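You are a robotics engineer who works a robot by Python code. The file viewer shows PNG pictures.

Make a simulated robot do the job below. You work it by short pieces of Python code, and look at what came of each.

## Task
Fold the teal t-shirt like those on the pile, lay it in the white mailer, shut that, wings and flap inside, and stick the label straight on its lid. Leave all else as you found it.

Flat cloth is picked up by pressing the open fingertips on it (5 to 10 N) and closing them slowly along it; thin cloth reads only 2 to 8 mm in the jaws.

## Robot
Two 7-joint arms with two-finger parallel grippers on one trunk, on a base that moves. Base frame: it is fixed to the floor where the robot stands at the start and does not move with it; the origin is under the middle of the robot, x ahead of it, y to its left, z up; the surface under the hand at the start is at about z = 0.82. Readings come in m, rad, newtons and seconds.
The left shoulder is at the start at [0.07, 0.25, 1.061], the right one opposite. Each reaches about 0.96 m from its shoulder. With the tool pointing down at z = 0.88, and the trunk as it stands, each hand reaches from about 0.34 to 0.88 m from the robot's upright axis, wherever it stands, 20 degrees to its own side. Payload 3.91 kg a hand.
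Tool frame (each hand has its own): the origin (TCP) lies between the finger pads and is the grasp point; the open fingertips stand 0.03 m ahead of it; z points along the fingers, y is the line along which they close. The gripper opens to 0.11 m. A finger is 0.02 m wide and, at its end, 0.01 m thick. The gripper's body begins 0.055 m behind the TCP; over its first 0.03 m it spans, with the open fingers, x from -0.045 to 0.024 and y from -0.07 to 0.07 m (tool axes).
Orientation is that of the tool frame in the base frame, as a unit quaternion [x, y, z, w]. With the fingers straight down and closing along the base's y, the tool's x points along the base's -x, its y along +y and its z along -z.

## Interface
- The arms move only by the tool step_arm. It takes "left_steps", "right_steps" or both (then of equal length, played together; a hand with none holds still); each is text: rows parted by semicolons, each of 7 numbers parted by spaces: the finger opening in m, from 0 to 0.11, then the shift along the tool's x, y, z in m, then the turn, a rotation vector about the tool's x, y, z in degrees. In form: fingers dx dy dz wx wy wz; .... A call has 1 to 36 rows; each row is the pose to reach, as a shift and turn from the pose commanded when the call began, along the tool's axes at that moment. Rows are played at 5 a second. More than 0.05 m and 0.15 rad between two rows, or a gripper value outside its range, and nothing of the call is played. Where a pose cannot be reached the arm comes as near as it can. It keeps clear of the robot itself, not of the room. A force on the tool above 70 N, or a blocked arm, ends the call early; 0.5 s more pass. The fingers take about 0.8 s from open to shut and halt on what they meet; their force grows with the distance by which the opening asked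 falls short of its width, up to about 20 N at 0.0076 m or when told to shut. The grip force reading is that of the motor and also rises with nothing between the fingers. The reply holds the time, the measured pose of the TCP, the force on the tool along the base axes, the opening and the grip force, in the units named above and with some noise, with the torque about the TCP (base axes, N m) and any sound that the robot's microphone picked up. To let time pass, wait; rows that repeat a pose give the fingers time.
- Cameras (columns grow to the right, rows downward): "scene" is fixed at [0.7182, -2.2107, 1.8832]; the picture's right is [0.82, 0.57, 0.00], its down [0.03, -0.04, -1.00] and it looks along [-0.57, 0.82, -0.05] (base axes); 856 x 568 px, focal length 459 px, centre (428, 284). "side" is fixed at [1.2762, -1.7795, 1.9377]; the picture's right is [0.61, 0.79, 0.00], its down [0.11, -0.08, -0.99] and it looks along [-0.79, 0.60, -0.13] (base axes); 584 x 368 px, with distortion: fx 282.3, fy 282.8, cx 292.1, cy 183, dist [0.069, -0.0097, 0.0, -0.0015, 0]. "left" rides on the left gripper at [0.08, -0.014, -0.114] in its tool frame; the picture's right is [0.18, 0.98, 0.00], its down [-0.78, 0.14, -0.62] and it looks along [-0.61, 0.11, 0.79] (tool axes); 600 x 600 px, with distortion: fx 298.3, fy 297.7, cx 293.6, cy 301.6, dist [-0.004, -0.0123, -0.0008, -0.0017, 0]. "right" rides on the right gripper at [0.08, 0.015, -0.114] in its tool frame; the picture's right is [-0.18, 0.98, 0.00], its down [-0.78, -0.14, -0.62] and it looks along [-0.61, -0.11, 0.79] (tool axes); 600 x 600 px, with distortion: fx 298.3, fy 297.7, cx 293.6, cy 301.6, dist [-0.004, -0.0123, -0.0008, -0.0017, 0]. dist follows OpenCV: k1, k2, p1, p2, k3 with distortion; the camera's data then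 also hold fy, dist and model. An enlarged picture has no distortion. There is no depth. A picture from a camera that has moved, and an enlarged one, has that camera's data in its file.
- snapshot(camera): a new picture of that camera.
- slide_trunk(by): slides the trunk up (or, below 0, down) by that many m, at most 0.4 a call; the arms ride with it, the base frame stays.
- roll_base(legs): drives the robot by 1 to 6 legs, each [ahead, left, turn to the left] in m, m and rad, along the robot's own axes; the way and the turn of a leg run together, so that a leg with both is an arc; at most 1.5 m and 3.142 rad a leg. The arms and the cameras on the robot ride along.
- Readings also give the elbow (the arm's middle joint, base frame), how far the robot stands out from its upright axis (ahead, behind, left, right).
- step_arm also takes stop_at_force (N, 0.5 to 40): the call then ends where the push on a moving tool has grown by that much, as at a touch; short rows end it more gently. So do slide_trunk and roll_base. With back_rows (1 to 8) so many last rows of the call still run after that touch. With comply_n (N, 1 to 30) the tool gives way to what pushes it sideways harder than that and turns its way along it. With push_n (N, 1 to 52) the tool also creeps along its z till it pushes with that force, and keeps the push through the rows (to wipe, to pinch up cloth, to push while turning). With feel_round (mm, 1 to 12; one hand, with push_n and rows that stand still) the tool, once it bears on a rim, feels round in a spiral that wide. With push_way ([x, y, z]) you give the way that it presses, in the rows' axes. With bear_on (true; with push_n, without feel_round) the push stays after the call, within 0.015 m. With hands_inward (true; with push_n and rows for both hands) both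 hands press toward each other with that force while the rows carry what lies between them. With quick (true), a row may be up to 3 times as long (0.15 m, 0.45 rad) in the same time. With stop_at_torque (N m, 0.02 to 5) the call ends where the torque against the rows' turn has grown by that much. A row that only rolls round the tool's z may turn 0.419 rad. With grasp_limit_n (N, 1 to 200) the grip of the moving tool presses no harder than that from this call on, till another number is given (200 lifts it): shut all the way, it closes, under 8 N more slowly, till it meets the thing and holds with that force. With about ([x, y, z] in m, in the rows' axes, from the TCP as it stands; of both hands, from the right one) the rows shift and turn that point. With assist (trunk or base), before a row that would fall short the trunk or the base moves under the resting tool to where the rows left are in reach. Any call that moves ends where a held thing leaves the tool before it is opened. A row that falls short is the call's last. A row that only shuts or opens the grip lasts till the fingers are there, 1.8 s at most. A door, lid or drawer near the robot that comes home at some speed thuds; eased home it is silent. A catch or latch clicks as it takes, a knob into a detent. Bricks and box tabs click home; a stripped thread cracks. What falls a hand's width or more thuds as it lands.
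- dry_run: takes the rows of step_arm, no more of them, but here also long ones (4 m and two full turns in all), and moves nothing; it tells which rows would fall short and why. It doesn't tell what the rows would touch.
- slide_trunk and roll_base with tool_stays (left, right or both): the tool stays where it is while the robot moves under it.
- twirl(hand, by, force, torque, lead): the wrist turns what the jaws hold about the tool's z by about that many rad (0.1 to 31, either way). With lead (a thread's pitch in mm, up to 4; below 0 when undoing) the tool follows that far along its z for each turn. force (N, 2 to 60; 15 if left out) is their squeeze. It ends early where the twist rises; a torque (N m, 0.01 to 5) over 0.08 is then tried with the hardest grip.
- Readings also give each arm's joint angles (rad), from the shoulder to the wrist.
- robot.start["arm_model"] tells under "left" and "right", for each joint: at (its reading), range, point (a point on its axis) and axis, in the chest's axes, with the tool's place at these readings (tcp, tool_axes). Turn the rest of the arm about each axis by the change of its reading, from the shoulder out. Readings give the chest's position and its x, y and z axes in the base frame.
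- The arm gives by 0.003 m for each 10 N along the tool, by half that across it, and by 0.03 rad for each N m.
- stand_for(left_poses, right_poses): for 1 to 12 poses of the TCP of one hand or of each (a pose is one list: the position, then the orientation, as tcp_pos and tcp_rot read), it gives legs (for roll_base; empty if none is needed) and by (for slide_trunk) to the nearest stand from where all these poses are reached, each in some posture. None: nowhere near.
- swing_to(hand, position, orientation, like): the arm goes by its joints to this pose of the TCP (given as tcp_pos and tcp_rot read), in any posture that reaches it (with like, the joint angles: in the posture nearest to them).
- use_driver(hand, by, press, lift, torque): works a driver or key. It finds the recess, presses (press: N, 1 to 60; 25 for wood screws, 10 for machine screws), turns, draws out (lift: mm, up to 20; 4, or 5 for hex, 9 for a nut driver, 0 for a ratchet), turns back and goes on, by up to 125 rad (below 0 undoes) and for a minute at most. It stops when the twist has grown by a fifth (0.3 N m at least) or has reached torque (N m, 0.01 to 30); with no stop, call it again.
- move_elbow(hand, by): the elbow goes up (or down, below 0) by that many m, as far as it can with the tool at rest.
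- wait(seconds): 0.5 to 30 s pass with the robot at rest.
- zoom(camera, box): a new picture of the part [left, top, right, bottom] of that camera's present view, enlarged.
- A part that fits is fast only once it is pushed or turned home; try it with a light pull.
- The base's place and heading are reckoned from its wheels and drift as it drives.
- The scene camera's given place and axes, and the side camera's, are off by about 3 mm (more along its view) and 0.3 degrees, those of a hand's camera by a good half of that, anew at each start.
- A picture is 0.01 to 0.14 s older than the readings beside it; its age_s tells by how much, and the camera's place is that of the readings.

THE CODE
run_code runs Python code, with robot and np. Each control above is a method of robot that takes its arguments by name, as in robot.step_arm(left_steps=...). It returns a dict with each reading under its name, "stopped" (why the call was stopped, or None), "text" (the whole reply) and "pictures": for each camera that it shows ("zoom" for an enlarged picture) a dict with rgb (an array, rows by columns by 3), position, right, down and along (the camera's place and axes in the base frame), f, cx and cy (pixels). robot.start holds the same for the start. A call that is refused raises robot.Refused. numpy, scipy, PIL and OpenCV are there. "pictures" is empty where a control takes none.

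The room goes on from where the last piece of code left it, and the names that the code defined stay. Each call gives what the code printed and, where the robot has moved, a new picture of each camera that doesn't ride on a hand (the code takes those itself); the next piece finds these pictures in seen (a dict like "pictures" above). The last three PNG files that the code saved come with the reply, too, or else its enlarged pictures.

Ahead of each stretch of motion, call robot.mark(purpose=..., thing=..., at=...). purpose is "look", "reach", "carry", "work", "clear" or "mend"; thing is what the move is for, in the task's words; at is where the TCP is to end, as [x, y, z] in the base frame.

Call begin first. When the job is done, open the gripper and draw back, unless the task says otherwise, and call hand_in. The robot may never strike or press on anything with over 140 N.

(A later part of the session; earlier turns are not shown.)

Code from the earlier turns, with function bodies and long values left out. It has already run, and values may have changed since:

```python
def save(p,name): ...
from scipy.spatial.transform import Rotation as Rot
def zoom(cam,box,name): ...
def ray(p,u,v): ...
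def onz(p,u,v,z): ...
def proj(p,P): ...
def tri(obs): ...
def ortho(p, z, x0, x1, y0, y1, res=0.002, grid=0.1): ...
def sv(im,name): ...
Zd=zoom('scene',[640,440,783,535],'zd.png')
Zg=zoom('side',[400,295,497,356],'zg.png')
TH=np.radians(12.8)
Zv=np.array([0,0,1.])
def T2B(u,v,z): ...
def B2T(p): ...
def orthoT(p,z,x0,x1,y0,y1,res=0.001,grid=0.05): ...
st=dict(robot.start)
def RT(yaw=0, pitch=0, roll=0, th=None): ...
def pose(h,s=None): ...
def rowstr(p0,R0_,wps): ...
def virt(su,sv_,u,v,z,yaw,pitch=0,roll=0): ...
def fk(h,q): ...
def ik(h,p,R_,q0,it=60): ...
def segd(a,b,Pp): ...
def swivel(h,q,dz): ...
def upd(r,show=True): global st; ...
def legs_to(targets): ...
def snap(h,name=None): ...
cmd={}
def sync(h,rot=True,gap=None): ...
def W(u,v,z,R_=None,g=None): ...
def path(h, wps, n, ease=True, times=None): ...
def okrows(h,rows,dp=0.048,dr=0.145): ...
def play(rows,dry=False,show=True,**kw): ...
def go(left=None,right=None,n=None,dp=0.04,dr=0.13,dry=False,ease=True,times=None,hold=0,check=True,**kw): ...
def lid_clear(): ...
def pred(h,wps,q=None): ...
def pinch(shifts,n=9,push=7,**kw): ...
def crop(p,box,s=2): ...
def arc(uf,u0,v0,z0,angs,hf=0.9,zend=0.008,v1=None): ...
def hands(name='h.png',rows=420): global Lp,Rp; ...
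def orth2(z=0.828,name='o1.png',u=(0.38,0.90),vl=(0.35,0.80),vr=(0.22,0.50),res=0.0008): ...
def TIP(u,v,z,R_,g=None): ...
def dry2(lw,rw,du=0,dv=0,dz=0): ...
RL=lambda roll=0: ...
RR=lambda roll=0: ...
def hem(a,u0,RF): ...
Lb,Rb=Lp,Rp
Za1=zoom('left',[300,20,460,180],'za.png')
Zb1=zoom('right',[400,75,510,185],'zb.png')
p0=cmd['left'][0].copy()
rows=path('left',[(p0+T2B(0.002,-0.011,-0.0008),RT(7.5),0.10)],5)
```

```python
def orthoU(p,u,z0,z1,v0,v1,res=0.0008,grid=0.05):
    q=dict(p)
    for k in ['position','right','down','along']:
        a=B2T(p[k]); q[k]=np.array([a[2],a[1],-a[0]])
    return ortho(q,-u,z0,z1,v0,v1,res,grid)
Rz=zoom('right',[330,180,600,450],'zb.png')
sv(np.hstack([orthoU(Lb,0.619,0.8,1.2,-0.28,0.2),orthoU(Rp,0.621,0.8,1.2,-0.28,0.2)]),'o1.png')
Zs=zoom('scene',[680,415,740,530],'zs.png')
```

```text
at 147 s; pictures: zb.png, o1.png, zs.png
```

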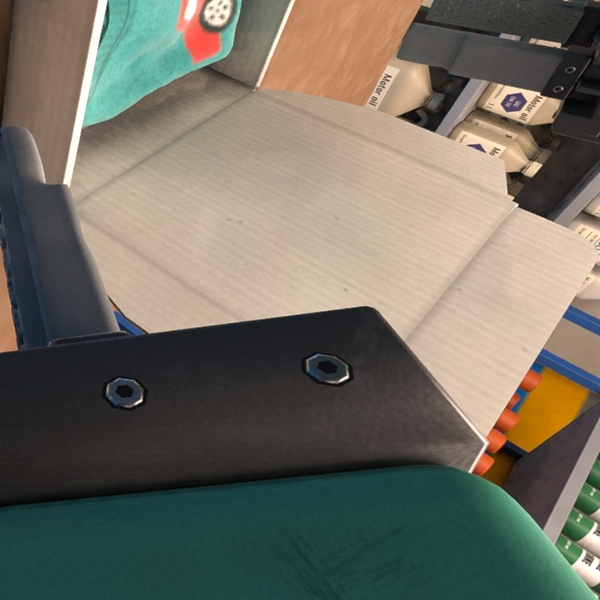

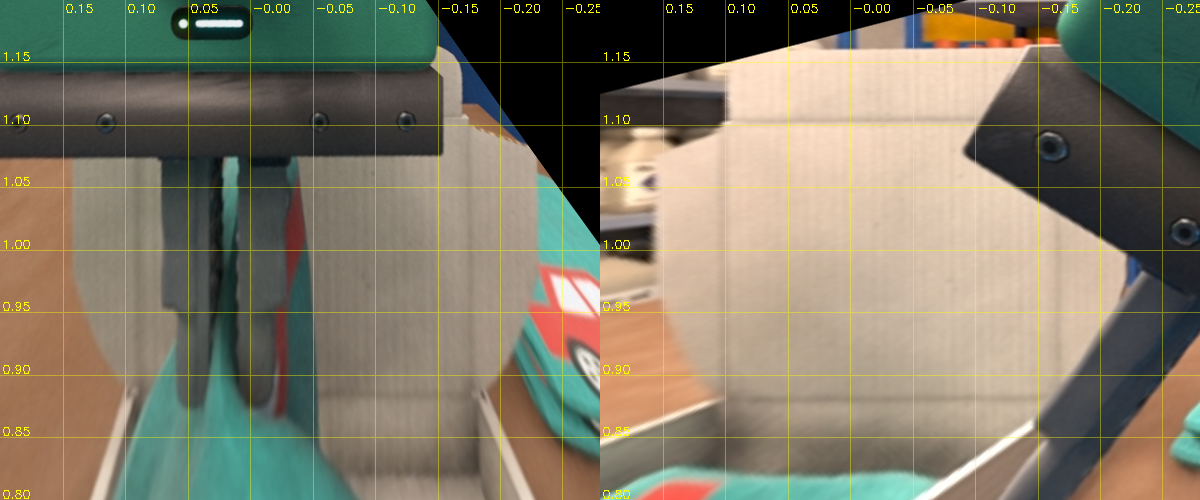

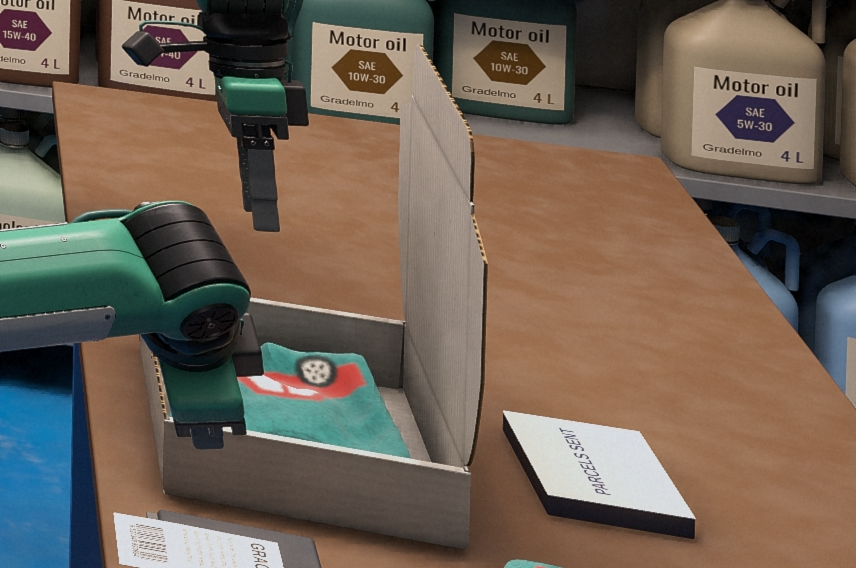

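```python
BOX=dict(left=dict(u=0.619,z=0.882,v=0.088),right=dict(u=0.622,z=0.882,v=-0.170))
def lidframe(th):
    t=np.radians(th); return np.array([-np.cos(t),0,np.sin(t)]),np.array([-np.sin(t),0,-np.cos(t)])
def axesR(x,z):
    x=T2B(*x);z=T2B(*z); z=z/np.linalg.norm(z); x=x-z*(x@z); x/=np.linalg.norm(x)
    return Rot.from_matrix(np.array([x,np.cross(z,x),z]).T)
def fork(h,al,r=0.036,s=0.178,th=90,tilt=20,g=None,back=0,al_h=None):
    sg=1 if h=='left' else -1; B=BOX[h]; es,en=lidframe(th); t=np.radians(tilt)
    er=lambda a: sg*np.array([0,1,0])*np.cos(np.radians(a))+en*np.sin(np.radians(a))
    e2=er(al if al_h is None else al_h)
    z=-(es*np.cos(t)+e2*np.sin(t)); x=e2*np.cos(t)-es*np.sin(t)
    p=np.array([B['u'],B['v'],B['z']])+s*es+r*er(al)-back*z
    return TIP(*p,axesR(x,z),g)
for du in(-0.10,0):
    lw=[TIP(0.52+du*0.5,0.10,1.10,RT(-40,roll=-10),0.03),fork('left',0,back=0.06,g=0.03),fork('left',0,g=0.03),fork('left',50,g=0.006),fork('left',100,g=0.006)]
    rw=[TIP(0.46+du*0.5,-0.30,1.10,RT(30,roll=20),0.03),fork('right',0,back=0.06,g=0.03),fork('right',0,g=0.03),fork('right',50,g=0.006),fork('right',100,g=0.006)]
    print(du,dry2(lw,rw,du))
    off=T2B(du,0,0)
    pred('left',[(p-off,R_,g) for p,R_,g in lw]);pred('right',[(p-off,R_,g) for p,R_,g in rw])
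```

```text
-0.1 right hand would fall short: row 2, 3, 4 (row 2: joint 6, 7 at its end (1 is at the shoulder); short by 0.146 m and 0.681 rad; another posture of the arm reaches the last pose; with assist the robot looks for a place from which the rows are in reach)
left [0.57   0.1052 1.1295] [ 1.74  0.7  -1.34  1.77  1.86 -1.72  0.43] e 0.0000 elb [0.397 0.445 1.202] lid 0.175
left [0.719  0.1548 1.1446] [ 1.68  0.58 -1.25  1.2   1.8  -1.74 -0.87] e 0.0000 elb [0.428 0.404 1.186] lid 0.230
left [0.719  0.1343 1.0882] [ 1.6   0.58 -1.27  1.27  1.77 -1.65 -0.84] e 0.0000 elb [0.43  0.404 1.158] lid 0.188
left [0.6836 0.1177 1.0882] [ 1.64  0.68 -1.35  1.61  1.55 -1.49  0.24] e 0.0000 elb [0.408 0.437 1.17 ] lid 0.136
left [0.6734 0.08   1.0882] [ 1.71  0.53 -1.44  1.65  1.37 -1.66  1.26] e 0.0000 elb [0.436 0.388 1.195] lid 0.102
right [ 0.51   -0.3103  1.1282] [ 1.76  1.09 -1.34  1.97 -1.12  1.61 -2.69] e 0.0000 elb [ 0.288 -0.645  1.183] lid 0.272
right [ 0.722  -0.2368  1.1446] [ 1.54  0.5  -0.98  1.2  -1.54  1.87 -2.98] e 0.2954 elb [ 0.449 -0.475  1.143] lid 0.200
right [ 0.722  -0.2163  1.0882] [ 1.45  0.5  -1.    1.26 -1.57  1.79 -2.98] e 0.2895 elb [ 0.447 -0.475  1.11 ] lid 0.156
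right [ 0.6866 -0.1997  1.0882] [ 1.44  0.59 -1.05  1.6  -1.77  1.68 -2.9 ] e 0.0000 elb [ 0.431 -0.505  1.107] lid 0.131
right [ 0.6764 -0.162   1.0882] [ 1.49  0.44 -1.13  1.62 -1.98  1.88 -1.94] e 0.0000 elb [ 0.458 -0.454  1.12 ] lid 0.093
0 right hand would fall short: row 2, 3, 4 (row 2: joint 6, 7 at its end (1 is at the shoulder); short by 0.094 m and 0.559 rad; another posture of the arm reaches the last pose; with assist the robot looks for a place from which the rows are in reach)
left [0.52   0.1052 1.1295] [ 1.75  0.76 -1.31  1.93  1.9  -1.71  0.54] e 0.0000 elb [0.383 0.463 1.202] lid 0.196
left [0.619  0.1548 1.1446] [ 1.64  0.76 -1.2   1.61  1.87 -1.71 -0.64] e 0.0000 elb [0.386 0.464 1.171] lid 0.218
left [0.619  0.1343 1.0882] [ 1.56  0.76 -1.23  1.67  1.81 -1.62 -0.62] e 0.0000 elb [0.388 0.463 1.147] lid 0.165
left [0.5836 0.1177 1.0882] [ 1.63  0.81 -1.31  1.95  1.58 -1.52  0.44] e 0.0000 elb [0.373 0.478 1.166] lid 0.162
left [0.5734 0.08   1.0882] [ 1.71  0.63 -1.4   1.97  1.43 -1.73  1.48] e 0.0001 elb [0.417 0.42  1.195] lid 0.153
right [ 0.46   -0.3103  1.1282] [ 1.76  1.17 -1.3   2.12 -1.08  1.61 -2.62] e 0.0001 elb [ 0.26  -0.66   1.179] lid 0.296
right [ 0.622  -0.2368  1.1446] [ 1.37  0.59 -0.75  1.61 -1.52  1.99 -2.98] e 0.2157 elb [ 0.425 -0.51   1.088] lid 0.206
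right [ 0.622  -0.2163  1.0882] [ 1.28  0.59 -0.8   1.67 -1.57  1.89 -2.98] e 0.2155 elb [ 0.419 -0.51   1.058] lid 0.158
right [ 0.5866 -0.1997  1.0882] [ 1.29  0.64 -0.85  1.94 -1.78  1.85 -2.7 ] e 0.0000 elb [ 0.411 -0.524  1.062] lid 0.156
right [ 0.5764 -0.162   1.0882] [ 1.46  0.51 -1.09  1.95 -1.89  1.99 -1.7 ] e 0.0002 elb [ 0.445 -0.48   1.11 ] lid 0.147
at 147 s; pictures: scene, side
```

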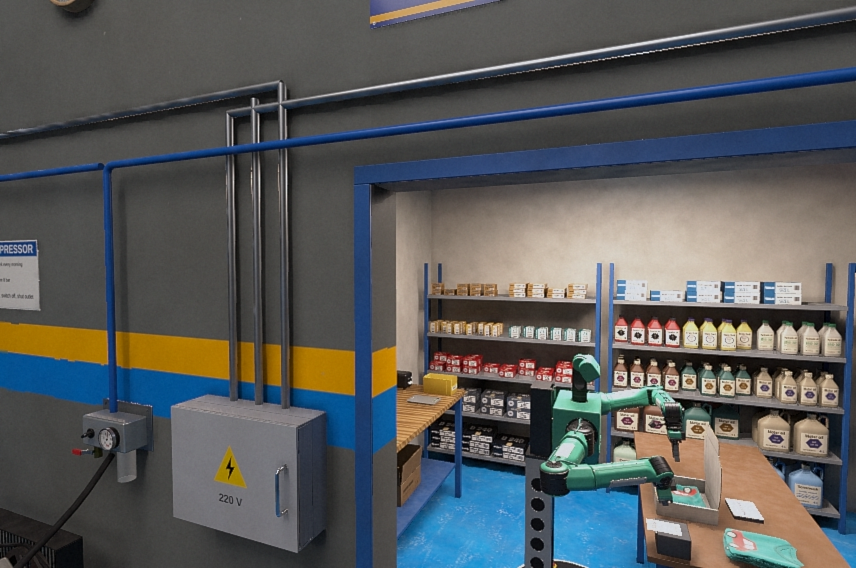

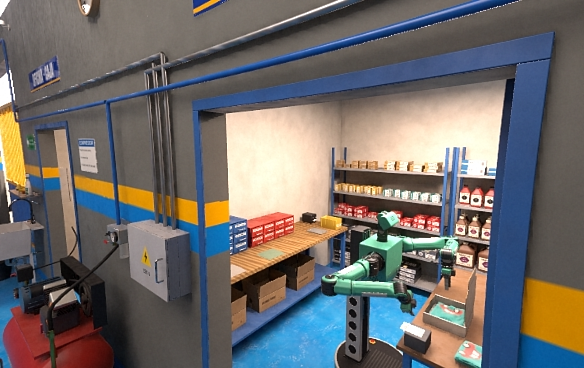

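```python
FLIP=Rot.from_euler('z',180,degrees=True)
_fork=fork
def fork(h,*a,**k):
    p,R_,g=_fork(h,*a,**k)
    return (p,R_*FLIP,g) if h=='right' else (p,R_,g)
for du in(-0.10,):
    lw=[TIP(0.52+du*0.5,0.10,1.10,RT(-40,roll=-10),0.03),fork('left',0,back=0.06,g=0.03),fork('left',0,g=0.03),fork('left',50,g=0.006),fork('left',100,g=0.006),fork('left',95,th=60,tilt=10,g=0.006),fork('left',95,th=27,tilt=5,g=0.006)]
    rw=[TIP(0.46+du*0.5,-0.30,1.10,RT(-40,roll=25),0.03),fork('right',0,back=0.06,g=0.03),fork('right',0,g=0.03),fork('right',50,g=0.006),fork('right',100,g=0.006),fork('right',95,th=60,tilt=10,g=0.006),fork('right',95,th=27,tilt=5,g=0.006)]
    print(du,dry2(lw,rw,du))
    off=T2B(du,0,0)
    pred('left',[(p-off,R_,g) for p,R_,g in lw]);pred('right',[(p-off,R_,g) for p,R_,g in rw])
```

```text
-0.1 right hand would fall short: row 5, 6 (row 5: joint 7 at its end (1 is at the shoulder); short by 0.016 m and 2.286 rad; another posture of the arm reaches the last pose; with assist the robot looks for a place from which the rows are in reach)
left [0.57   0.1052 1.1295] [ 1.74  0.7  -1.34  1.77  1.86 -1.72  0.43] e 0.0000 elb [0.397 0.445 1.202] lid 0.175
left [0.719  0.1548 1.1446] [ 1.68  0.58 -1.25  1.2   1.8  -1.74 -0.87] e 0.0000 elb [0.428 0.404 1.186] lid 0.230
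left [0.719  0.1343 1.0882] [ 1.6   0.58 -1.27  1.27  1.77 -1.65 -0.84] e 0.0000 elb [0.43  0.404 1.158] lid 0.188
left [0.6836 0.1177 1.0882] [ 1.64  0.68 -1.35  1.61  1.55 -1.49  0.24] e 0.0000 elb [0.408 0.437 1.17 ] lid 0.136
left [0.6734 0.08   1.0882] [ 1.71  0.53 -1.44  1.65  1.37 -1.66  1.26] e 0.0000 elb [0.436 0.388 1.195] lid 0.102
left [0.5797 0.0844 1.0412] [ 1.65  0.71 -1.53  2.18  0.98 -1.55  1.55] e 0.0000 elb [0.4   0.447 1.169] lid 0.167
left [0.5163 0.0846 0.9421] [ 1.39  0.69 -1.87  2.43  0.01 -1.71  1.89] e 0.0000 elb [0.399 0.443 1.081] lid 0.268
right [ 0.51   -0.3127  1.1272] [ 1.76  1.13 -1.37  1.97 -1.07  1.54 -1.52] e 0.0000 elb [ 0.274 -0.653  1.181] lid 0.276
right [ 0.722  -0.2368  1.1446] [ 1.82  0.58 -1.53  1.2  -1.16  1.6  -0.89] e 0.0001 elb [ 0.424 -0.501  1.229] lid 0.230
right [ 0.722  -0.2163  1.0882] [ 1.75  0.58 -1.55  1.26 -1.2   1.51 -0.86] e 0.0000 elb [ 0.43  -0.5    1.204] lid 0.181
right [ 0.6866 -0.1997  1.0882] [ 1.87  0.66 -1.68  1.6  -1.42  1.3   0.25] e 0.0000 elb [ 0.404 -0.528  1.237] lid 0.131
right [ 0.6764 -0.162   1.0882] [ 1.97  0.49 -1.8   1.63 -1.56  1.42  1.3 ] e 0.0002 elb [ 0.425 -0.47   1.278] lid 0.102
right [ 0.5827 -0.1664  1.0412] [ 2.    0.63 -1.91  2.16 -2.05  1.32  1.73] e 0.0001 elb [ 0.397 -0.518  1.274] lid 0.164
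right [ 0.5193 -0.1666  0.9421] [ 1.94  0.32 -2.42  2.41 -2.84  1.64  2.51] e 0.0021 elb [ 0.452 -0.413  1.266] lid 0.234
at 147 s; pictures: scene, side
```

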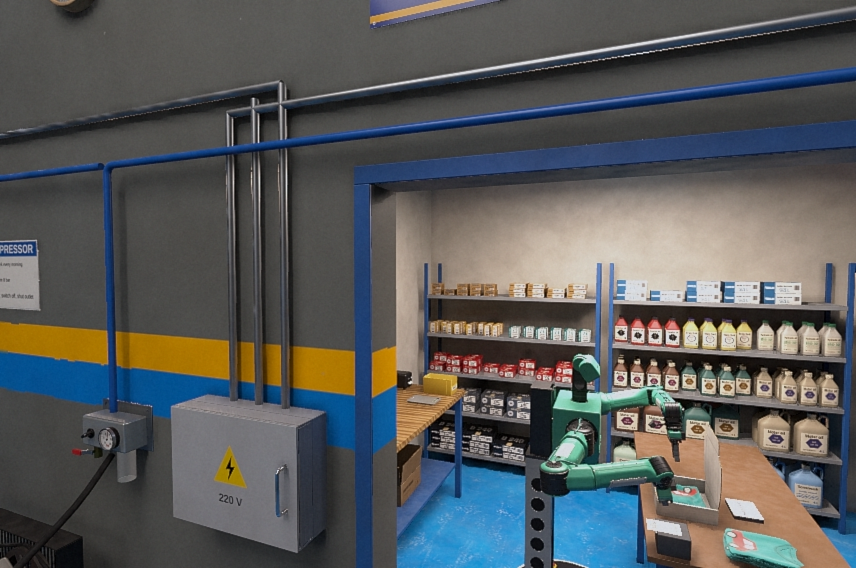

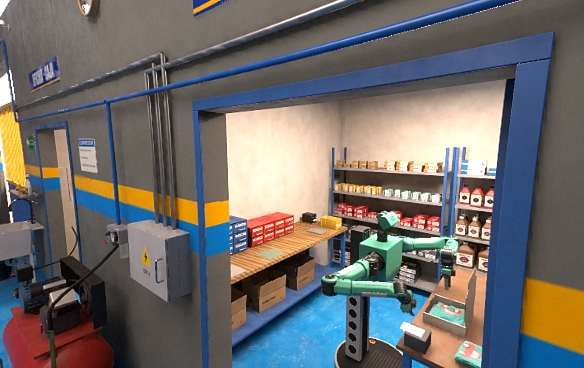

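```python
robot.mark(purpose='reach',thing='wings of the white mailer',at=T2B(0.62,0.134,1.088).tolist())
upd(robot.roll_base(legs=legs_to([(-0.08,-0.045,TH)])))
sync('left');sync('right')
go(left=[TIP(0.51,0.12,1.10,RT(-45,roll=-12),0.035),fork('left',0,back=0.065,g=0.03)],
   right=[TIP(0.47,-0.30,1.10,RT(-40,roll=28),0.03),fork('right',0,back=0.065,g=0.03)],times=[1,2])
hands(rows=600)
```

```text
t 147.8 stopped: None | sound: None
  left T [0.3803 0.0145 1.0305] F [-0.7 -0.  -0.5] gap 0.0605 gf 0.0 elb [0.327 0.409 1.181] q [ 1.68  0.59 -1.48  2.09  1.65 -1.51  1.52]
  right T [ 0.287  -0.4277  1.0247] F [-1.  -0.1  0.4] gap 0.031 gf 0.1 elb [-0.076 -0.692  1.141] q [ 1.6   1.78 -1.51  2.23 -0.95  1.21 -2.88]
t 151.8 stopped: None | sound: None
  left T [0.6239 0.1571 1.1461] F [-0.8 -0.  -0.4] gap 0.0294 gf 0.1 elb [0.33  0.404 1.185] q [ 1.68  0.57 -1.23  1.19  1.79 -1.76 -0.86]
  right T [ 0.6264 -0.2381  1.1469] F [-0.1 -0.1  0. ] gap 0.031 gf 0.1 elb [ 0.317 -0.497  1.245] q [ 1.87  0.57 -1.6   1.18 -1.1   1.58 -0.92]
  > left joints allow a turn about the tool's z of: [2.094, -4.014]
  > right joints allow a turn about the tool's z of: [4.189, -2.094]
at 152 s; pictures: scene, side, h.png
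```

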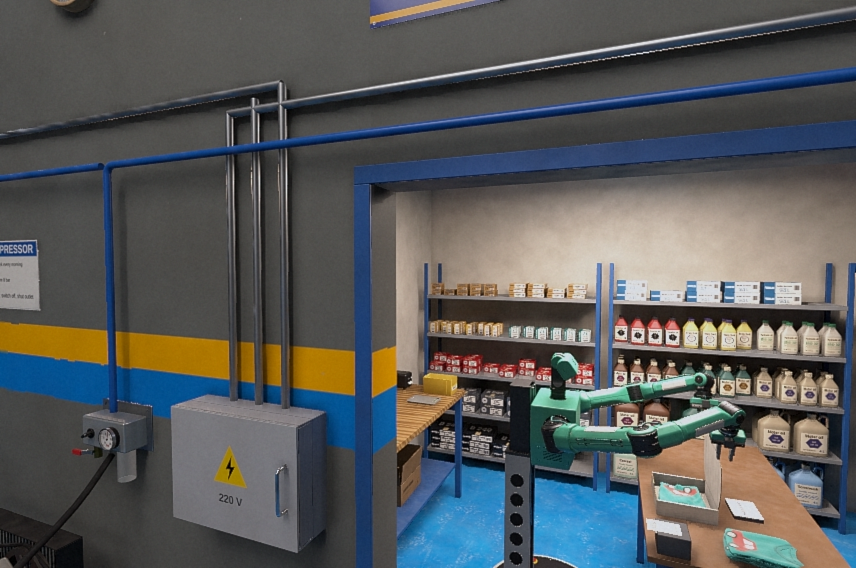

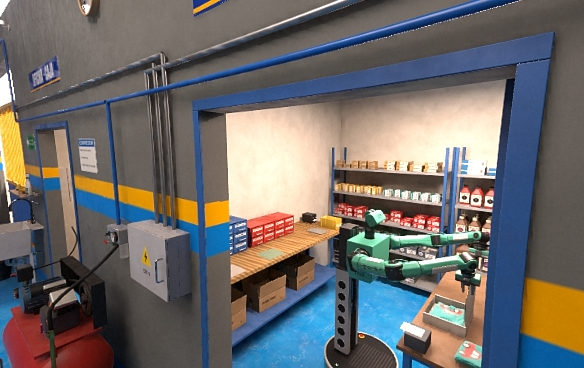

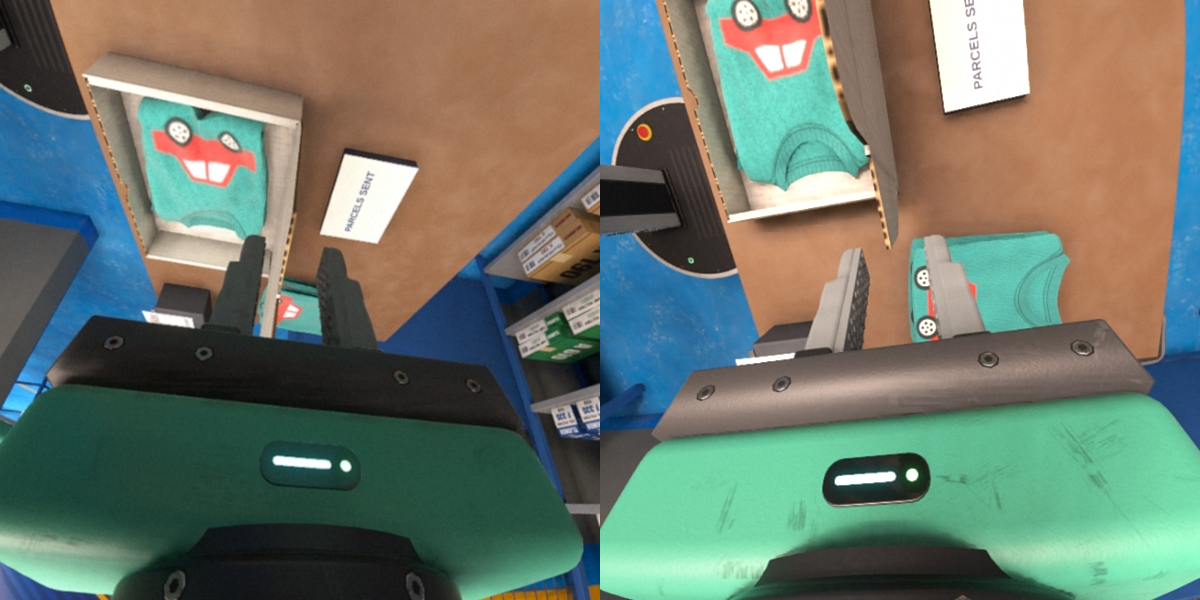

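```python
r=upd(robot.wait(seconds=0.5)) if False else None
sync('left');sync('right')
Lw,Rw_=Lp,Rp
Za1=zoom('left',[220,190,360,330],'za.png');Zb1=zoom('right',[210,120,350,260],'zb.png')
print('L box',B2T(onz(Lp,84,74,0.884)),B2T(onz(Lp,301,122,0.884)),B2T(onz(Lp,147,253,0.884)))
print('R box',B2T(onz(Rp,129,221,0.884)),B2T(onz(Rp,275,197,0.884)))
```

```text
L box [0.3977 0.1015 0.884 ] [0.6244 0.099  0.884 ] [ 0.3966 -0.1809  0.884 ]
R box [ 0.395  -0.1842  0.884 ] [ 0.5937 -0.187   0.884 ]
at 152 s; pictures: za.png, zb.png
```

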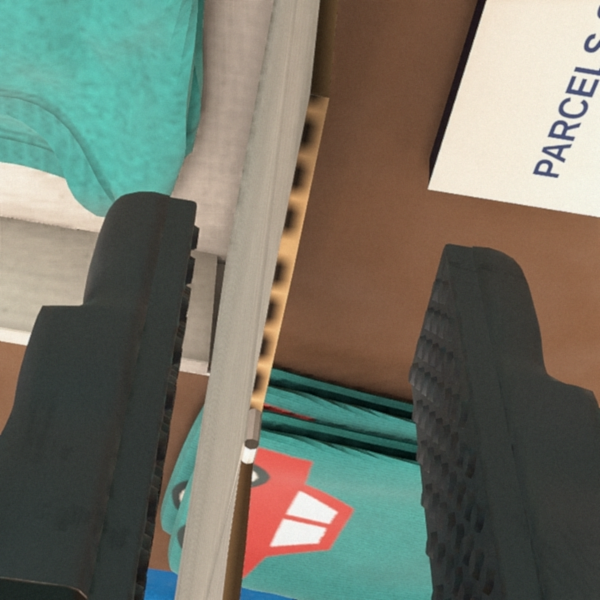

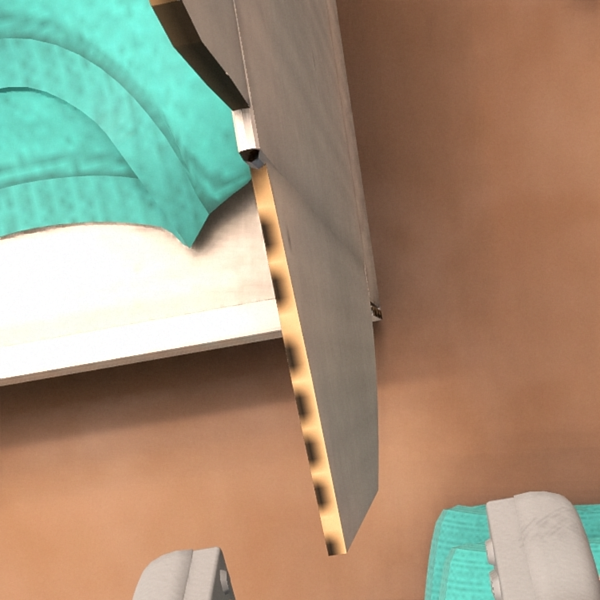

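```python
for z_ in (1.075,1.08,1.085):
    print(z_,'L corner',B2T(onz(Za1,320,96,z_)),'R corner',B2T(onz(Zb1,337,554,z_)))
for z_ in (1.10,1.105):
    print(z_,'L crease',B2T(onz(Za1,256,410,z_)),B2T(onz(Za1,250,445,z_)),'R crease',B2T(onz(Zb1,259,168,z_)),B2T(onz(Zb1,250,155,z_)),'flap side',B2T(onz(Zb1,241,108,z_)))
print('BR',B2T(onz(Zb1,382,318,0.884)))
print('thick',np.linalg.norm(onz(Za1,311,96,1.08)-onz(Za1,329,97,1.08)))
print(B2T(Lp['position']),B2T(Rp['position']))
```

```text
1.075 L corner [0.623  0.1388 1.075 ] R corner [ 0.6199 -0.2291  1.075 ]
1.08 L corner [0.6226 0.1432 1.08  ] R corner [ 0.6204 -0.2284  1.08  ]
1.085 L corner [0.6222 0.1475 1.085 ] R corner [ 0.6209 -0.2278  1.085 ]
1.1 L crease [0.6222 0.0905 1.1   ] [0.6226 0.0794 1.1   ] R crease [ 0.621  -0.1751  1.1   ] [ 0.6201 -0.1734  1.1   ] flap side [ 0.62   -0.1678  1.1   ]
1.105 L crease [0.6217 0.0976 1.105 ] [0.6221 0.087  1.105 ] R crease [ 0.6215 -0.1758  1.105 ] [ 0.6207 -0.1742  1.105 ] flap side [ 0.6206 -0.1688  1.105 ]
BR [ 0.6246 -0.1886  0.884 ]
thick 0.0026317643236457473
[0.6097 0.2702 1.2261] [ 0.6414 -0.2018  1.28  ]
at 152 s; pictures: none, as the robot has not moved
```

```python
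BOX=dict(left=dict(u=0.622,z=0.882,v=0.087),right=dict(u=0.6205,z=0.882,v=-0.174))
def ft():
    for h in('left','right'): print(' ',h,'F',B2T(st[h+'_force']).round(2),'T',B2T(st[h+'_ft_torque']).round(3))
go(left=[fork('left',0,back=0.02,g=0.02),fork('left',0,g=0.0065)],right=[fork('right',0,back=0.02,g=0.02),fork('right',0,g=0.0065)],times=[3,6],n=6,hold=1); ft()
robot.mark(purpose='work',thing='wings of the white mailer (fold them in)',at=T2B(0.575,0.075,1.088).tolist())
al=list(range(10,61,10))
go(left=[fork('left',a) for a in al],right=[fork('right',a) for a in al],times=al,n=10); ft()
hands(rows=600)
Zs=zoom('scene',[660,400,770,530],'zs.png')
```

```text
t 154.5 stopped: None | sound: None
  left T [0.6217 0.1339 1.0888] F [-0.7  0.2 -0.5] gap 0.007 gf 0.1 elb [0.331 0.406 1.157] q [ 1.6   0.58 -1.26  1.27  1.76 -1.66 -0.84]
  right T [ 0.6208 -0.221   1.0878] F [-0.1 -0.1  0. ] gap 0.0064 gf 0.0 elb [ 0.319 -0.504  1.217] q [ 1.8   0.6  -1.61  1.28 -1.15  1.48 -0.87]
  > left joints allow a turn about the tool's z of: [2.094, -3.84]
  > right joints allow a turn about the tool's z of: [4.189, -2.094]
  left F [-0.68  0.16 -0.5 ] T [-0.032 -0.095  0.01 ]
  right F [-0.12 -0.08  0.  ] T [-0.002 -0.01  -0.02 ]
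t 157.0 stopped: None | sound: None
  left T [0.5815 0.1122 1.0875] F [ 0.4  3.5 -0.9] gap 0.0083 gf 2.8 elb [0.31  0.435 1.173] q [ 1.66  0.66 -1.36  1.65  1.5  -1.51  0.46]
  right T [ 0.5811 -0.1978  1.0875] F [ 0.1 -3.9 -0.6] gap 0.007 gf 2.1 elb [ 0.292 -0.523  1.263] q [ 1.96  0.65 -1.79  1.65 -1.43  1.26  0.47]
  > left joints allow a turn about the tool's z of: [3.316, -2.443]
  > right joints allow a turn about the tool's z of: [2.793, -3.316]
  left F [ 0.39  3.5  -0.9 ] T [ 0.077  0.023 -0.05 ]
  right F [ 0.13 -3.93 -0.6 ] T [-0.02   0.004  0.03 ]
at 157 s; pictures: scene, side, h.png, zs.png
```

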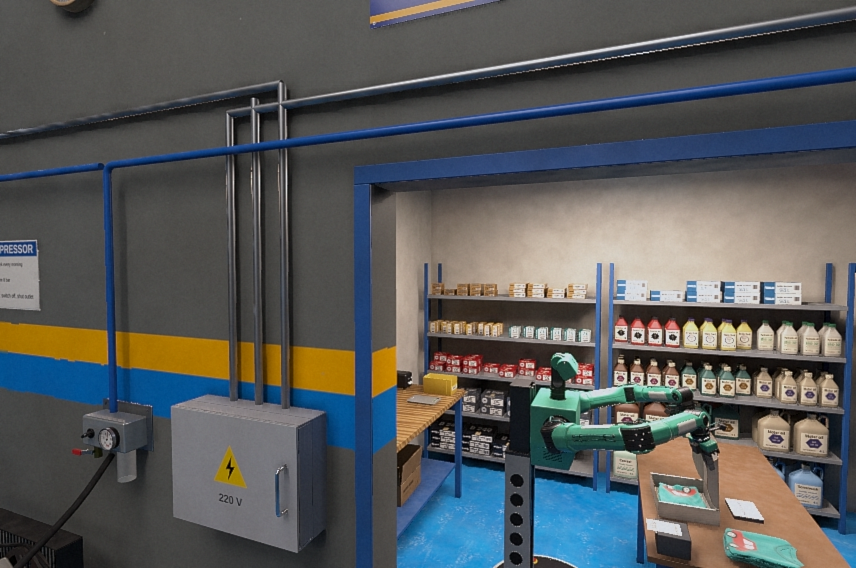

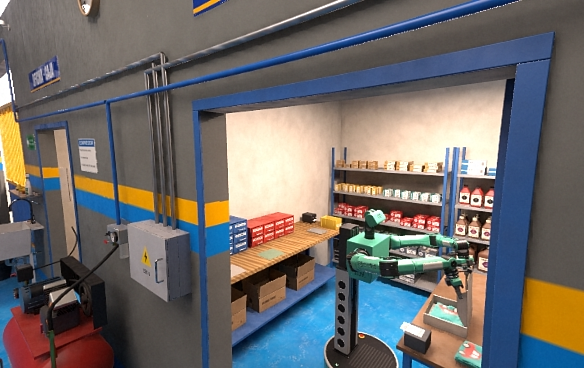

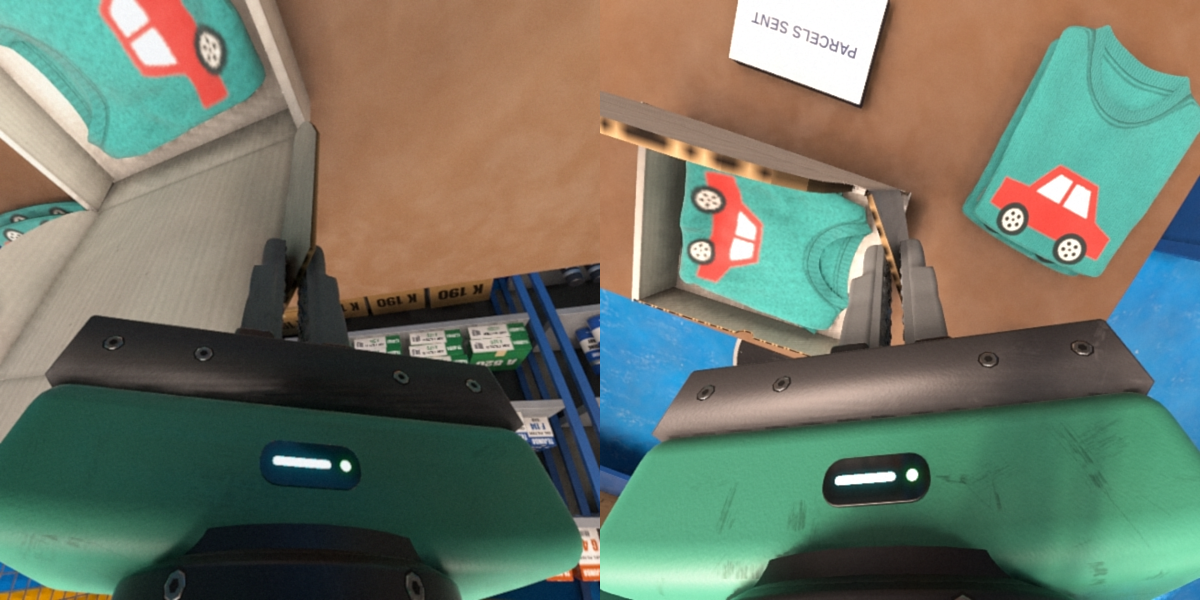

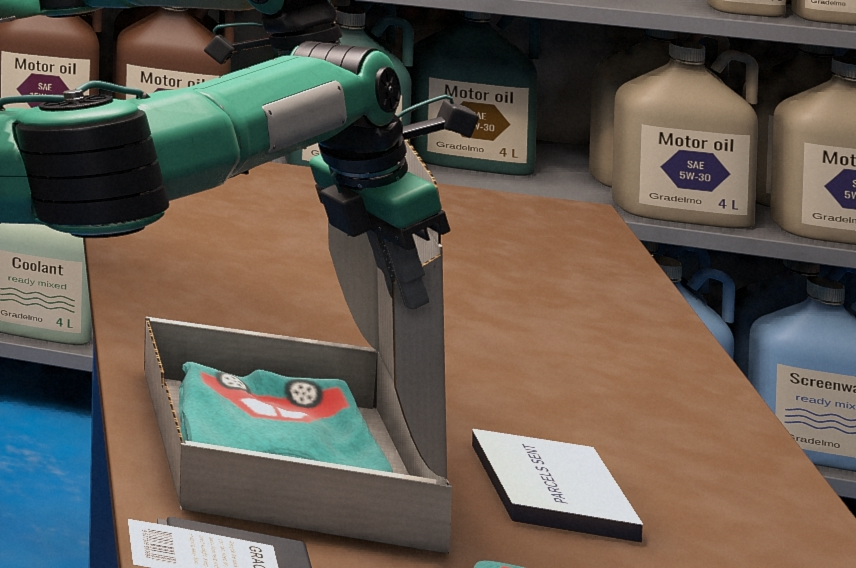

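```python
Zd2=zoom('scene',[640,440,783,535],'zd.png')
Zg2=zoom('side',[400,295,497,356],'zg.png')
print('R',B2T(onz(Rp,37,301,0.884)),B2T(onz(Rp,310,192,0.884)))
print('R crease',B2T(onz(Rp,268,192,1.103)))
print('L',B2T(onz(Lp,99,208,0.884)))
sv(np.hstack([orthoT(Rp,0.884,0.35,0.68,-0.25,0.15,0.0007),orthoT(Rp,1.095,0.55,0.68,-0.25,-0.05,0.0007*13/33,0.02)[:472]]),'o1.png') if False else sv(orthoT(Rp,0.884,0.35,0.68,-0.25,0.15,0.0007),'o1.png')
```

```text
R [0.3912 0.0887 0.884 ] [ 0.6292 -0.1867  0.884 ]
R crease [ 0.6172 -0.1753  1.103 ]
L [ 0.622  -0.1786  0.884 ]
at 157 s; pictures: zd.png, zg.png, o1.png
```

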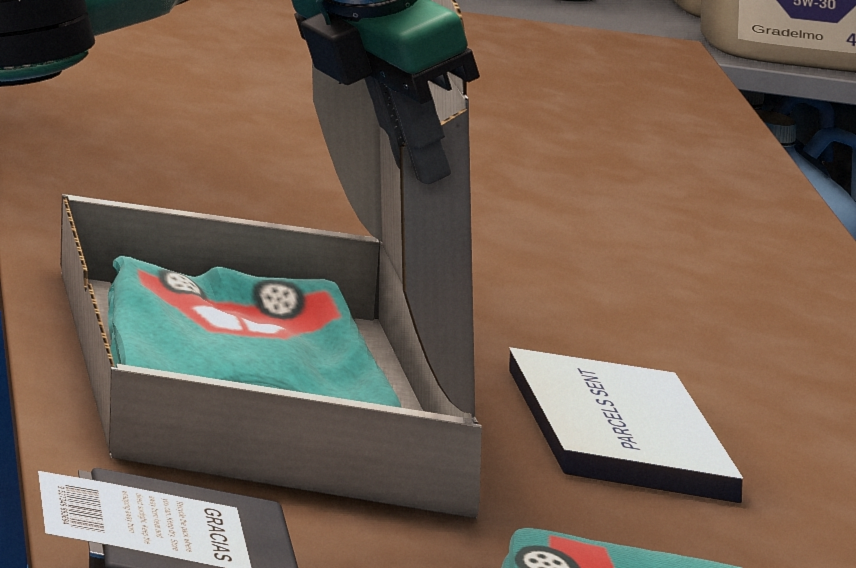

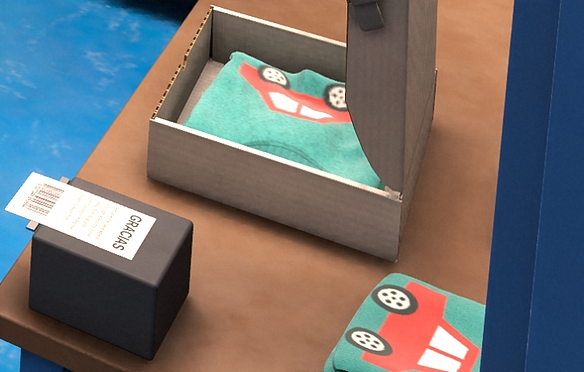

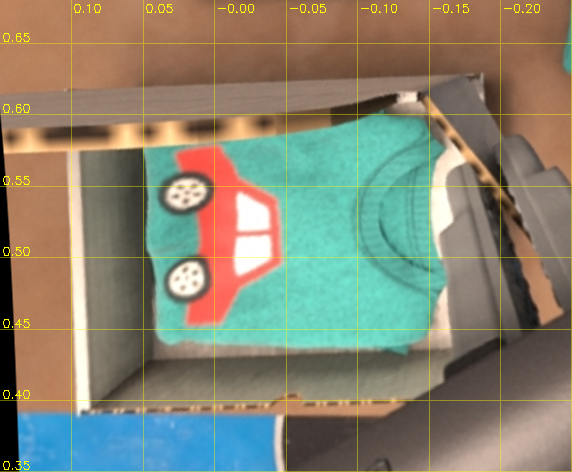

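```python
def push_w(h,lat,nrm=0.036,al_h=100,g=0.03,s=0.178,th=90,tilt=20,back=0):
    # outer finger's pad centre at lateral offset lat (outward +) from the crease, nrm in front of the lid
    sg=1 if h=='left' else -1; B=BOX[h]; es,en=lidframe(th)
    p,R_,_=fork(h,al_h,s=s,th=th,tilt=tilt,back=back)
    p_r0=fork(h,al_h,r=0.0,s=s,th=th,tilt=tilt,back=back)[0]
    a=np.radians(al_h); out=sg*np.array([0,1,0])*np.sin(a)-en*np.cos(a)
    d=sg*np.array([0,1,0])*lat+en*nrm-out*g/2
    return (p_r0+T2B(*d),R_,g)
w={h:[fork(h,70,g=0.007),fork(h,80,g=0.007),push_w(h,0.002,0.037,90,0.011),push_w(h,-0.008,0.036,100,0.02),push_w(h,-0.018,0.034,108,0.03)] for h in('left','right')}
go(left=w['left'],right=w['right'],times=[2,4,6,8,10],n=11); ft()
hands(rows=600)
```

```text
t 159.9 stopped: None | sound: None
  left T [0.5816 0.053  1.0881] F [0.8 1.8 0.6] gap 0.0317 gf 1.3 elb [0.351 0.357 1.197] q [ 1.71  0.44 -1.44  1.58  1.35 -1.71  1.42]
  right T [ 0.5815 -0.1391  1.0882] F [-1.7 -2.2  1. ] gap 0.0317 gf 1.0 elb [ 0.325 -0.435  1.305] q [ 2.04  0.4  -1.89  1.58 -1.5   1.4   1.45]
  > left joints allow a turn about the tool's z of: [4.363, -1.745]
  > right joints allow a turn about the tool's z of: [1.571, -4.363]
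  left F [0.81 1.76 0.6 ] T [ 0.117  0.066 -0.01 ]
  right F [-1.72 -2.17  1.  ] T [-0.051 -0.091 -0.03 ]
at 160 s; pictures: scene, side, h.png
```

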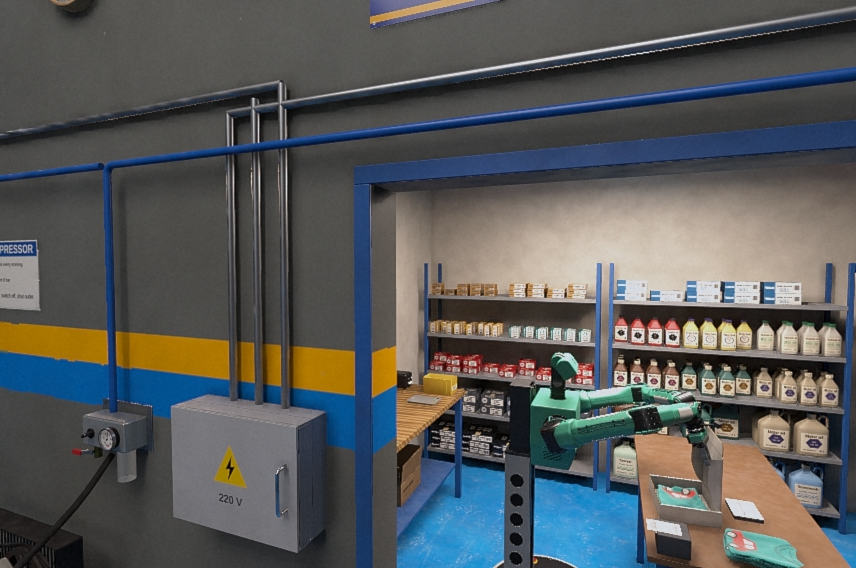

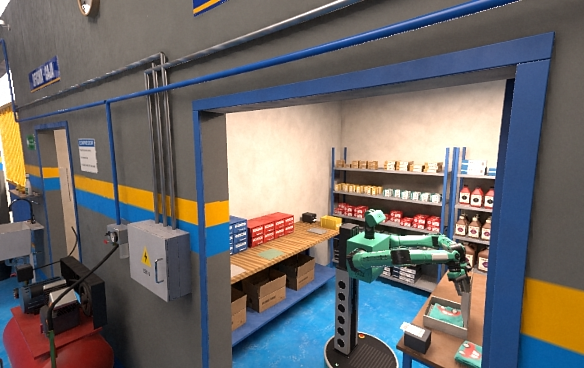

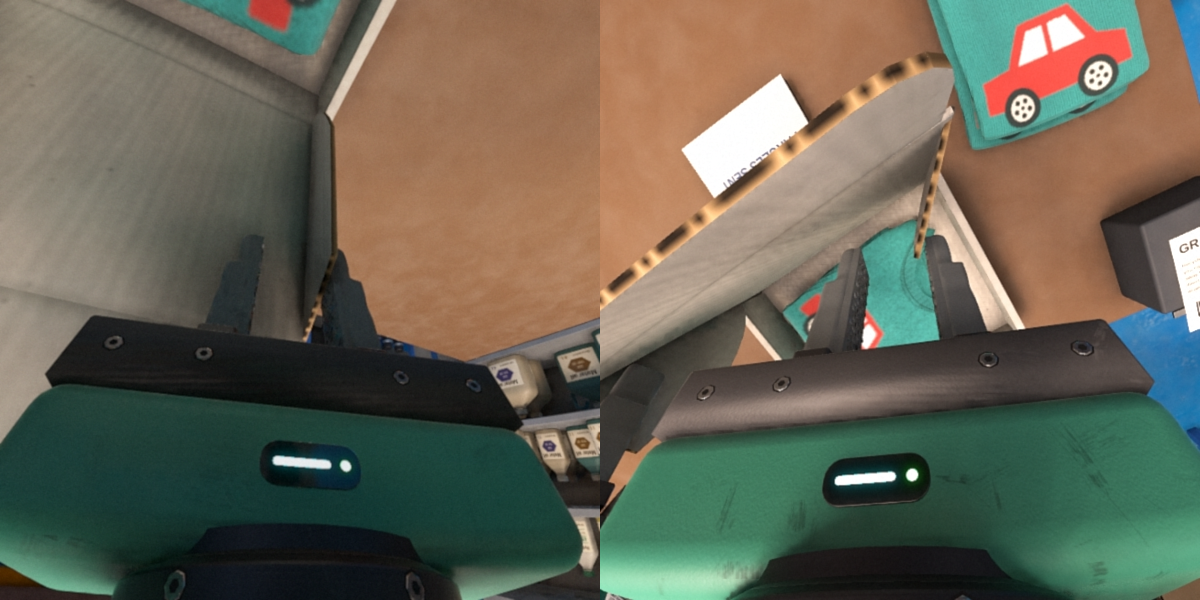

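```python
Zd2=zoom('scene',[640,440,783,535],'zd.png')
Zg2=zoom('side',[400,295,497,356],'zg.png')
print('R crease',B2T(onz(Rp,347,122,1.103)),'corner',B2T(onz(Rp,317,257,1.08)))
print('R wall',B2T(onz(Rp,342,175,0.884)),B2T(onz(Rp,425,328,0.884)))
print('L BL',B2T(onz(Lp,333,120,0.884)),B2T(onz(Lp,396,0,0.884)),'wing corner',B2T(onz(Lp,334,255,1.08)),B2T(onz(Lp,305,340,1.095)))
def boxpose(Zd_,Zg_,pts):
    for n,(a,b) in pts.items(): print(n,B2T(tri([(Zd_,*a),(Zg_,*b)])[0]))
```

```text
R crease [ 0.6299 -0.1871  1.103 ] corner [ 0.5889 -0.1553  1.08  ]
R wall [ 0.6228 -0.2042  0.884 ] [ 0.4225 -0.2193  0.884 ]
L BL [0.5934 0.0844 0.884 ] [0.5055 0.0772 0.884 ] wing corner [0.56   0.0602 1.08  ] [0.6152 0.0776 1.095 ]
at 160 s; pictures: zd.png, zg.png
```

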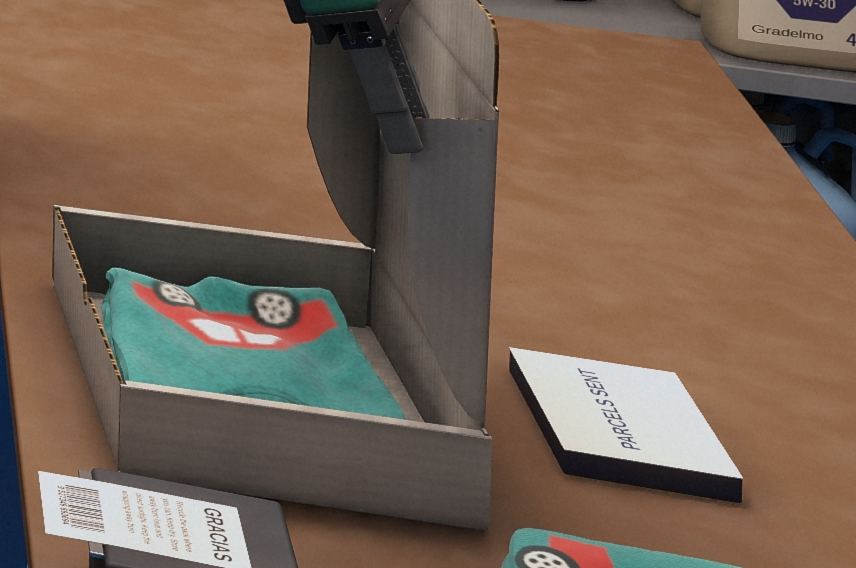

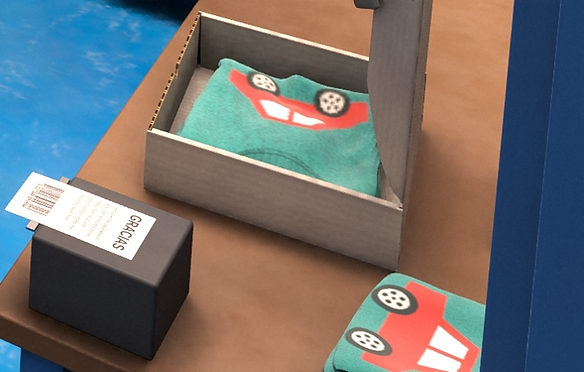

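```python
from scipy.optimize import least_squares
BW,BD,BH=0.287,0.227,0.884
corn=dict(FRt=(-BD/2,-BW/2,BH),FLt=(-BD/2,BW/2,BH),BRt=(BD/2,-BW/2,BH),BLt=(BD/2,BW/2,BH),FRb=(-BD/2,-BW/2,0.821),BRb=(BD/2,-BW/2,0.821),FLb=(-BD/2,BW/2,0.821))
def bpt(x,c):
    a=np.radians(x[2]); return T2B(x[0]+c[0]*np.cos(a)-c[1]*np.sin(a),x[1]+c[0]*np.sin(a)+c[1]*np.cos(a),c[2])
x0=(0.5105,-0.042,0)
offs={}
for nm,Z_,ob in(('scene',Zd,dict(FRt=(100,359),BRt=(470,420),FLt=(73,191),BLt=(390,240),FRb=(99,447),BRb=(468,514))),('side',Zg,dict(FRt=(147,112),BRt=(394,196),FLt=(221,5),FRb=(144,169),BRb=(389,259)))):
    d=np.array([np.array(ob[k])-proj(Z_,bpt(x0,corn[k]))[0] for k in ob]); print(nm,d.round(1).tolist()); offs[nm]=d.mean(0)/Z_['f']
def cal(p,nm):
    q=dict(p); q['cx']=p['cx']+offs[nm][0]*p['f']; q['cy']=p['cy']+offs[nm][1]*p['f']; return q
def fitbox(obs):
    f=lambda x: np.concatenate([(proj(p,bpt(x,corn[k]))[0]-np.array(uv)) for p,o in obs for k,uv in o.items()])
    s=least_squares(f,x0,x_scale=[0.01,0.01,2]); print('box',s.x,'res',np.abs(s.fun).max().round(1)); return s.x
XB=fitbox([(cal(Zd2,'scene'),dict(FRt=(121,384),BRt=(490,436),FLt=(55,206),BLt=(373,249),BRb=(487,529))),(cal(Zg2,'side'),dict(FRt=(147,129),BRt=(402,210),FLt=(201,12),FRb=(144,187),BRb=(398,272)))])
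for h,sg in(('left',1),('right',-1)):
    pass
go(left=[(cmd['left'][0]+T2B(-0.002,0.028,0),RT(0)*Rot.identity() if False else fork('left',97)[1],0.036)],right=[(cmd['right'][0]+T2B(0.0,-0.05,0),fork('right',92)[1],0.036)],n=7); ft()
hands(rows=600)
Zd2=zoom('scene',[640,430,783,525],'zd.png')
```

```text
scene [[7.3, 11.8], [6.1, 9.1], [11.1, 12.6], [4.4, 12.6], [8.3, 13.4], [6.8, 12.8]]
side [[0.7, -3.2], [-2.5, -7.0], [1.7, -0.8], [1.4, -2.3], [-2.2, -4.5]]
box [ 0.5081 -0.0669  4.5154] res 3.4
t 161.8 stopped: None | sound: None
  left T [0.5808 0.0805 1.0881] F [ 0.6 -0.4 -0.8] gap 0.0346 gf 0.1 elb [0.337 0.39  1.19 ] q [ 1.7   0.53 -1.42  1.64  1.36 -1.66  1.2 ]
  right T [ 0.5819 -0.1887  1.0876] F [-0.6 -0.5  0.1] gap 0.0349 gf 0.5 elb [ 0.302 -0.491  1.292] q [ 2.03  0.56 -1.88  1.66 -1.51  1.32  1.12]
  > left joints allow a turn about the tool's z of: [4.189, -1.92]
  > right joints allow a turn about the tool's z of: [1.92, -4.014]
  left F [ 0.62 -0.45 -0.8 ] T [ 0.129 -0.019  0.02 ]
  right F [-0.62 -0.47  0.1 ] T [-0.075 -0.014 -0.03 ]
at 162 s; pictures: scene, side, h.png, zd.png
```

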